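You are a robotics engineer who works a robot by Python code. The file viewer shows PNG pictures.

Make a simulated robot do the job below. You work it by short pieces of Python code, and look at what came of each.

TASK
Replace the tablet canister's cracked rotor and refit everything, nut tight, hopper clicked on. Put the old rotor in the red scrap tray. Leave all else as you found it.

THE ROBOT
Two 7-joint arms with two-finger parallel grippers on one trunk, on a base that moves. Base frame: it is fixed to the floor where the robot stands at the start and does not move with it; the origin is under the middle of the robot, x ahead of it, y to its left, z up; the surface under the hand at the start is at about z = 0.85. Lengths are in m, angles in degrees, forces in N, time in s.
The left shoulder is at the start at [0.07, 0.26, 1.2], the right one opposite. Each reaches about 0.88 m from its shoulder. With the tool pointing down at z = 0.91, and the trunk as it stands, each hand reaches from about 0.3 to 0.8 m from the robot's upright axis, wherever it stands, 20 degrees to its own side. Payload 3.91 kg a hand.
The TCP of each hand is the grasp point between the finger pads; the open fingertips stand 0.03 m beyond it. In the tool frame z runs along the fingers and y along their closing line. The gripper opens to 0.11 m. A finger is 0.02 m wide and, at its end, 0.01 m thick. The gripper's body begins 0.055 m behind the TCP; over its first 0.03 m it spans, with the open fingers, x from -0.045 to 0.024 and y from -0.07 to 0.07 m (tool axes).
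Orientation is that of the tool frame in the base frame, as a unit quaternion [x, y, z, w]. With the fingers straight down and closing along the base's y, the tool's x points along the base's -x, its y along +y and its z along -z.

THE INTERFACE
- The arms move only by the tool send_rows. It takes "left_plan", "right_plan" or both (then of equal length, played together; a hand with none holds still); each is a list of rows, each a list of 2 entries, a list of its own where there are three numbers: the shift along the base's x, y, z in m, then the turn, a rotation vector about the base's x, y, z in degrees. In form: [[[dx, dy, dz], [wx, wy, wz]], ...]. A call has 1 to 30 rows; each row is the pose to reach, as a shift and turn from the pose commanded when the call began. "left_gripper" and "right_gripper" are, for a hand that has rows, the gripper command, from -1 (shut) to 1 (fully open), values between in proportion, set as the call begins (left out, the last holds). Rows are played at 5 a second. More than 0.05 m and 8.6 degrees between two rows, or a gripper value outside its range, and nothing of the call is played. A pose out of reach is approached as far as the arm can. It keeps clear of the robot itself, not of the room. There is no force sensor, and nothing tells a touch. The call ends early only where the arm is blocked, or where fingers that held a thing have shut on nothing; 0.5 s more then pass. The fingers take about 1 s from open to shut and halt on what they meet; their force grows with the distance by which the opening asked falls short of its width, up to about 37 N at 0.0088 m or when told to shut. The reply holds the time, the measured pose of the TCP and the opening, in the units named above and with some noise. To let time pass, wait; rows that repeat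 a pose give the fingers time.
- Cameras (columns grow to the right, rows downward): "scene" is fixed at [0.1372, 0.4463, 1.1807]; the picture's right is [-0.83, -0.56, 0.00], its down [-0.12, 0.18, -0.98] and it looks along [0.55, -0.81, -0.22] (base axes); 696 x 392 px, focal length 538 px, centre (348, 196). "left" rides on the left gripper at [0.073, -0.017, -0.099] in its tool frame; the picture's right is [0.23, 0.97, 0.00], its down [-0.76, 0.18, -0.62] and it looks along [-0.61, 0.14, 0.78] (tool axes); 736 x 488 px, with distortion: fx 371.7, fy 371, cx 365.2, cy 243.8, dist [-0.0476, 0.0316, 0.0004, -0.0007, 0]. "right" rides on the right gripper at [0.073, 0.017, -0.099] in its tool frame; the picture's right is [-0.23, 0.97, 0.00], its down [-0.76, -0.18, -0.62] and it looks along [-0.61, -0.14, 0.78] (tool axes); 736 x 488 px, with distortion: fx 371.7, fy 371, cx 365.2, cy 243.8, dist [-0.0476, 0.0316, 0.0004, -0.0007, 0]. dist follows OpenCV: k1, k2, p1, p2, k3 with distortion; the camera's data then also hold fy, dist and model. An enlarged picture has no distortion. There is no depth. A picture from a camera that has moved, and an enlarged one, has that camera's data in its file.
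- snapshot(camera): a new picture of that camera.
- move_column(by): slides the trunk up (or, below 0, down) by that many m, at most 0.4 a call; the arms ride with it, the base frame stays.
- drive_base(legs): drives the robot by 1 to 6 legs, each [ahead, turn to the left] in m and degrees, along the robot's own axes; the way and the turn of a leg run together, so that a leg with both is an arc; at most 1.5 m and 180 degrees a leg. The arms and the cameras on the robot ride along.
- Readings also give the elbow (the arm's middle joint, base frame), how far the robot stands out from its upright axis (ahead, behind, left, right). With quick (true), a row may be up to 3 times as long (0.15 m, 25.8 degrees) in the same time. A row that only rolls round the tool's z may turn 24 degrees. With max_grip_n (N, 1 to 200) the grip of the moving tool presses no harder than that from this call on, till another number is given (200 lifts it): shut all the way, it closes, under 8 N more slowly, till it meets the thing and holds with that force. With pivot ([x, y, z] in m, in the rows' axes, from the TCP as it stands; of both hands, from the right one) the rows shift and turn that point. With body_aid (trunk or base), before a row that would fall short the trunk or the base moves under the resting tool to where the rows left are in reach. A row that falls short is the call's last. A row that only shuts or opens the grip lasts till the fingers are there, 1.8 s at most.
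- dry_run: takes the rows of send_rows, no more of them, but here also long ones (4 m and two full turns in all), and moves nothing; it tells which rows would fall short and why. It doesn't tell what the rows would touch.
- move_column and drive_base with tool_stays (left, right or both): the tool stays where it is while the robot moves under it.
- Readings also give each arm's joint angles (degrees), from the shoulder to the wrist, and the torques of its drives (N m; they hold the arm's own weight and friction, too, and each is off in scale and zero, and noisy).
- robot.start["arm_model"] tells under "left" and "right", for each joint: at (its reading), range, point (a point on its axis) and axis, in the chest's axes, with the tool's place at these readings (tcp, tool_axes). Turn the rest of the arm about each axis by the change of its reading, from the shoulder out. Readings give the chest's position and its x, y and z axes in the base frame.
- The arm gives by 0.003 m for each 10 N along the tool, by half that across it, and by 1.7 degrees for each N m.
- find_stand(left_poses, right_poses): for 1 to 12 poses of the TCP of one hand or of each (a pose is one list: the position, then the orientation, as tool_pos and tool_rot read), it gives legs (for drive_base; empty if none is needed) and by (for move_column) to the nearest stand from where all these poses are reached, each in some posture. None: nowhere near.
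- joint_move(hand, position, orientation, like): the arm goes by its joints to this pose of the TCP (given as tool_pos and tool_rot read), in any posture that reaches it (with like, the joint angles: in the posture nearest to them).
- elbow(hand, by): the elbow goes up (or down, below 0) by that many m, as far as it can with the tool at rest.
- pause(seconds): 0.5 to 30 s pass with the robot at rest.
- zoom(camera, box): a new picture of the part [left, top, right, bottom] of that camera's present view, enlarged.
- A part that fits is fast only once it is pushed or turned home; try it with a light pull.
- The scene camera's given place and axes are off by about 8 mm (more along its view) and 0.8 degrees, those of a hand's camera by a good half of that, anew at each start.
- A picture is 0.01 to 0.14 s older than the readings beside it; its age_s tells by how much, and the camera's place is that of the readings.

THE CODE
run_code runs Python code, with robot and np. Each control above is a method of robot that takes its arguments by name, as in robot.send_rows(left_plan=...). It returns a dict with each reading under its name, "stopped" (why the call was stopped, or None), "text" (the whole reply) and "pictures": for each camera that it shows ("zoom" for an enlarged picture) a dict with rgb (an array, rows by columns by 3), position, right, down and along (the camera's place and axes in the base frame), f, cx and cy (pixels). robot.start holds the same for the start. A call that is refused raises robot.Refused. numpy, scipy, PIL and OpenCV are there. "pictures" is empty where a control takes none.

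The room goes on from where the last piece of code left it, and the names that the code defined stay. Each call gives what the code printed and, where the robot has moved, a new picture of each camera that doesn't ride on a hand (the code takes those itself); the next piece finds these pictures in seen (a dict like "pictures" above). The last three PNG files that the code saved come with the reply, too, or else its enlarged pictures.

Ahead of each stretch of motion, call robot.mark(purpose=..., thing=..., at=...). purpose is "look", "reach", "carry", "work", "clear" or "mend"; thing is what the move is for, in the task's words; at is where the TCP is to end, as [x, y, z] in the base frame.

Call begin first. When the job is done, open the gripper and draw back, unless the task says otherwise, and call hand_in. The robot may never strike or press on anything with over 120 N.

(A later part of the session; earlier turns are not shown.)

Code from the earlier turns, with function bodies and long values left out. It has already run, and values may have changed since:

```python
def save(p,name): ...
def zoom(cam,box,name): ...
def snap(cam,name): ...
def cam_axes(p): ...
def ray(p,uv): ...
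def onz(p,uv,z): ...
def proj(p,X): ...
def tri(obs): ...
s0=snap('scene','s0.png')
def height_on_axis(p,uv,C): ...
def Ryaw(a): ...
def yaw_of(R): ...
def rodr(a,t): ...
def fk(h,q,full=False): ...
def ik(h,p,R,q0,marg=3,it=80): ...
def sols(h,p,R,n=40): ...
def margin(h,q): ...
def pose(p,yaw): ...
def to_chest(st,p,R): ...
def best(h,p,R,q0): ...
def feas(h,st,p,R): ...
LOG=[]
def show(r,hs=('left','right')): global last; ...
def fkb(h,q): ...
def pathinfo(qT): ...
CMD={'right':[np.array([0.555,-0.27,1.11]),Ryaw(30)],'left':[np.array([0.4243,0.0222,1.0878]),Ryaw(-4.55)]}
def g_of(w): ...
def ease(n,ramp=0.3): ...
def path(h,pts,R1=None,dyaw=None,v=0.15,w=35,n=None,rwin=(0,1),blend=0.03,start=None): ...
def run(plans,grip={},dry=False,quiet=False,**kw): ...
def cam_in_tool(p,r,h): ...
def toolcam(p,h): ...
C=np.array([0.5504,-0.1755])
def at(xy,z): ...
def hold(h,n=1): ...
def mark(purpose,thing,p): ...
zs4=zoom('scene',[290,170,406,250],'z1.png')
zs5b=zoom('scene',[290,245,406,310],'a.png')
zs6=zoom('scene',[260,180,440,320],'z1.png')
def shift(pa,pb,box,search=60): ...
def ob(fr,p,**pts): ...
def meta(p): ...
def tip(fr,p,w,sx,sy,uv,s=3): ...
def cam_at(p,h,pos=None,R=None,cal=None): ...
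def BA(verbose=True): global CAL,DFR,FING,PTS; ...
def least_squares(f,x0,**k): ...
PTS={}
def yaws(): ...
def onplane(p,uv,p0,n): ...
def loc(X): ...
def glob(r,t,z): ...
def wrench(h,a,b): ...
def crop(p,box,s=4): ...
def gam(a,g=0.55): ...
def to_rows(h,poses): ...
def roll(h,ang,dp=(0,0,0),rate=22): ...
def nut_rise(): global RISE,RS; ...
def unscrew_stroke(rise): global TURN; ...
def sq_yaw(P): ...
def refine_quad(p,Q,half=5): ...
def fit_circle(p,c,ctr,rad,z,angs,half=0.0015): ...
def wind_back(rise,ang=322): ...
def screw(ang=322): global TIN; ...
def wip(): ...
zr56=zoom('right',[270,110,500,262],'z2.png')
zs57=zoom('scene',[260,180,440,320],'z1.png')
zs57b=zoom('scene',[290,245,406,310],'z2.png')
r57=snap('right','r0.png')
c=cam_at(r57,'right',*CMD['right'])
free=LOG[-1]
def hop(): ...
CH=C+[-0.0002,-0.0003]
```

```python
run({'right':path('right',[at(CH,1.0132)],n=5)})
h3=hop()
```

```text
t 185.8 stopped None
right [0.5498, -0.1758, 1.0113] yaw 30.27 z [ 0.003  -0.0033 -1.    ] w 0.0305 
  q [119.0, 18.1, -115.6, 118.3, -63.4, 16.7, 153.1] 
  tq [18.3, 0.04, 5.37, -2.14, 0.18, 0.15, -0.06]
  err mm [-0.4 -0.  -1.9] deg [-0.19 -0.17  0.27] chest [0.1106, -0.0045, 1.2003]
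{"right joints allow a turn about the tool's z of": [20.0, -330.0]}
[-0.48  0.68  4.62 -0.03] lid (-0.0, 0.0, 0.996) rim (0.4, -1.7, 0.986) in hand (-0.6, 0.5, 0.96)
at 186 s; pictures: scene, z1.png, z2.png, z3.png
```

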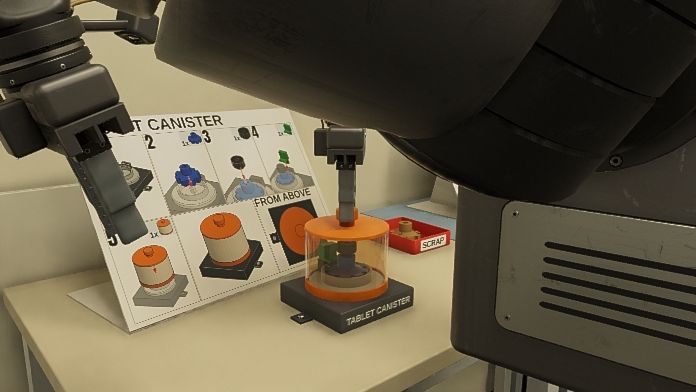

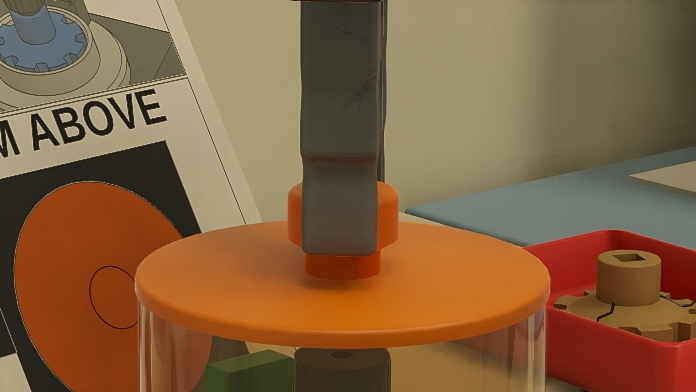

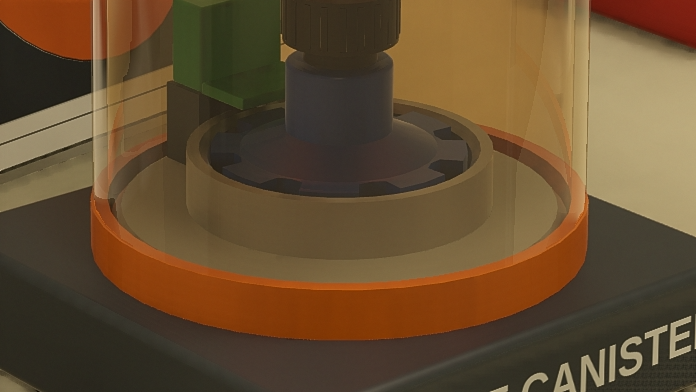

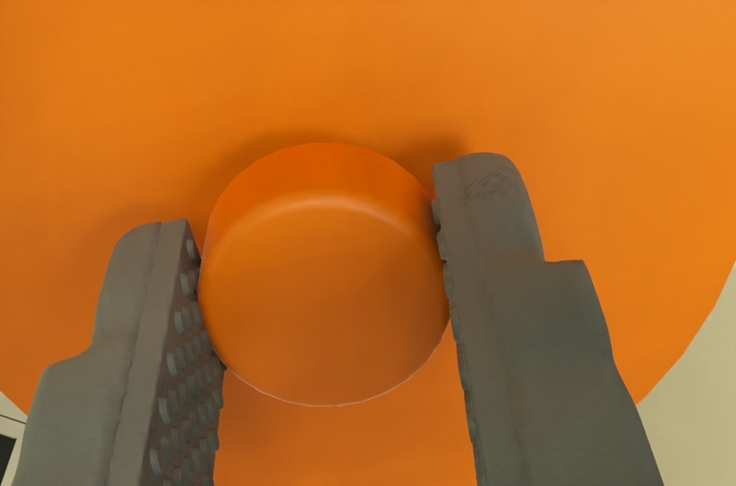

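```python
REND=np.array([0.53,-0.30,1.11])
mark('clear','hopper',REND)
run({'right':hold('right')},{'right':g_of(0.06)},quiet=True)
run({'right':path('right',[at(CH,1.09),REND],v=0.15,blend=0.04),'left':hold('left')},{'right':1,'left':1})
zf=zoom('scene',[260,190,460,340],'z1.png');a=zoom('scene',[290,170,406,250],'a.png');print(shift(zs4,a,(430,240,555,340),30))
sf=snap('scene','a.png');print('card',shift(s0,sf,(150,200,270,300),10),'tray',shift(zs6,zoom('scene',[260,180,440,320],'a.png'),(540,150,632,212),10))
save(zf,'z1.png');zoom('scene',[295,225,405,290],'z2.png');rf=snap('right','r0.png')
```

```text
t 186.9 stopped None
  err mm [-0.4 -0.   0.3] deg [0.08 0.14 0.13] chest [0.1091, -0.0055, 1.2]
{"right joints allow a turn about the tool's z of": [20.0, -330.0]}
t 189.2 stopped None
right [0.5298, -0.2995, 1.1088] yaw 30.38 z [ 0.0044 -0.0009 -1.    ] w 0.1099 
  q [135.2, 36.4, -119.2, 122.0, -71.0, 29.6, 136.6] 
  tq [13.4, -3.69, 3.67, -2.09, -0.13, 0.04, -0.07]
left [0.5205, 0.2001, 1.0805] yaw 74.91 z [-0.09   -0.3294 -0.9399] w 0.1099 
  q [123.3, 52.0, -105.7, 131.8, -63.7, 28.5, -103.4] 
  tq [13.95, -5.55, 6.04, -2.55, 0.78, 0.25, -0.27]
  err mm [-0.2  0.5 -1.2] deg [-0.05 -0.25  0.38] chest [0.1093, -0.0056, 1.2001]
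  err mm [0.5 0.1 0.5] deg [ 0.05  0.05 -0.11] chest [0.1093, -0.0056, 1.2001]
{"left joints allow a turn about the tool's z of": [70.0, -270.0], "right joints allow a turn about the tool's z of": [30.0, -310.0]}
(-0.0, -0.0, 0.99)
card (0.0, -0.0, 0.885) tray (0.0, -0.0, 0.994)
at 189 s; pictures: scene, z1.png, z2.png, r0.png
```

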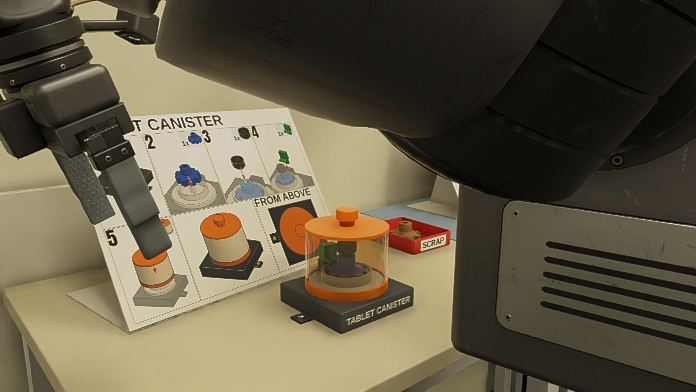

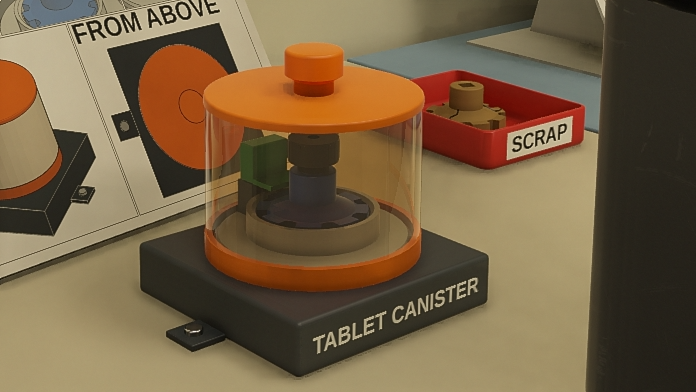

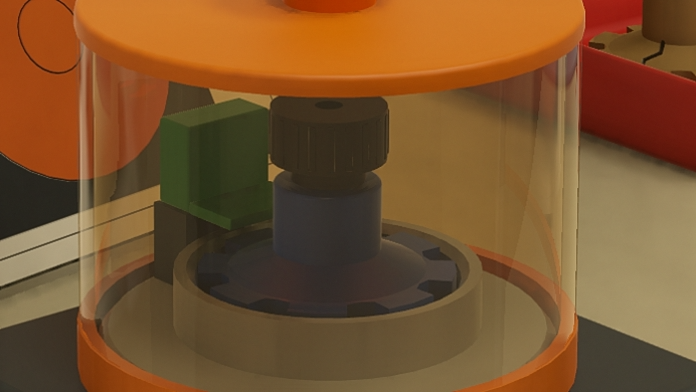

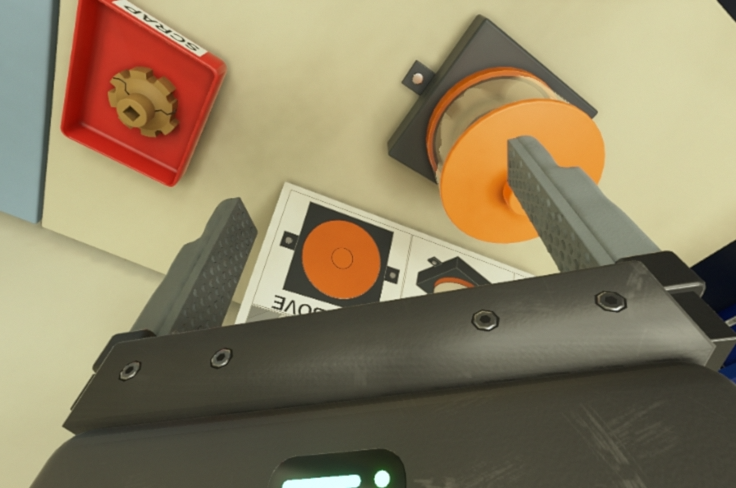

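Request:
hand_in()

```text
Handed in.
```

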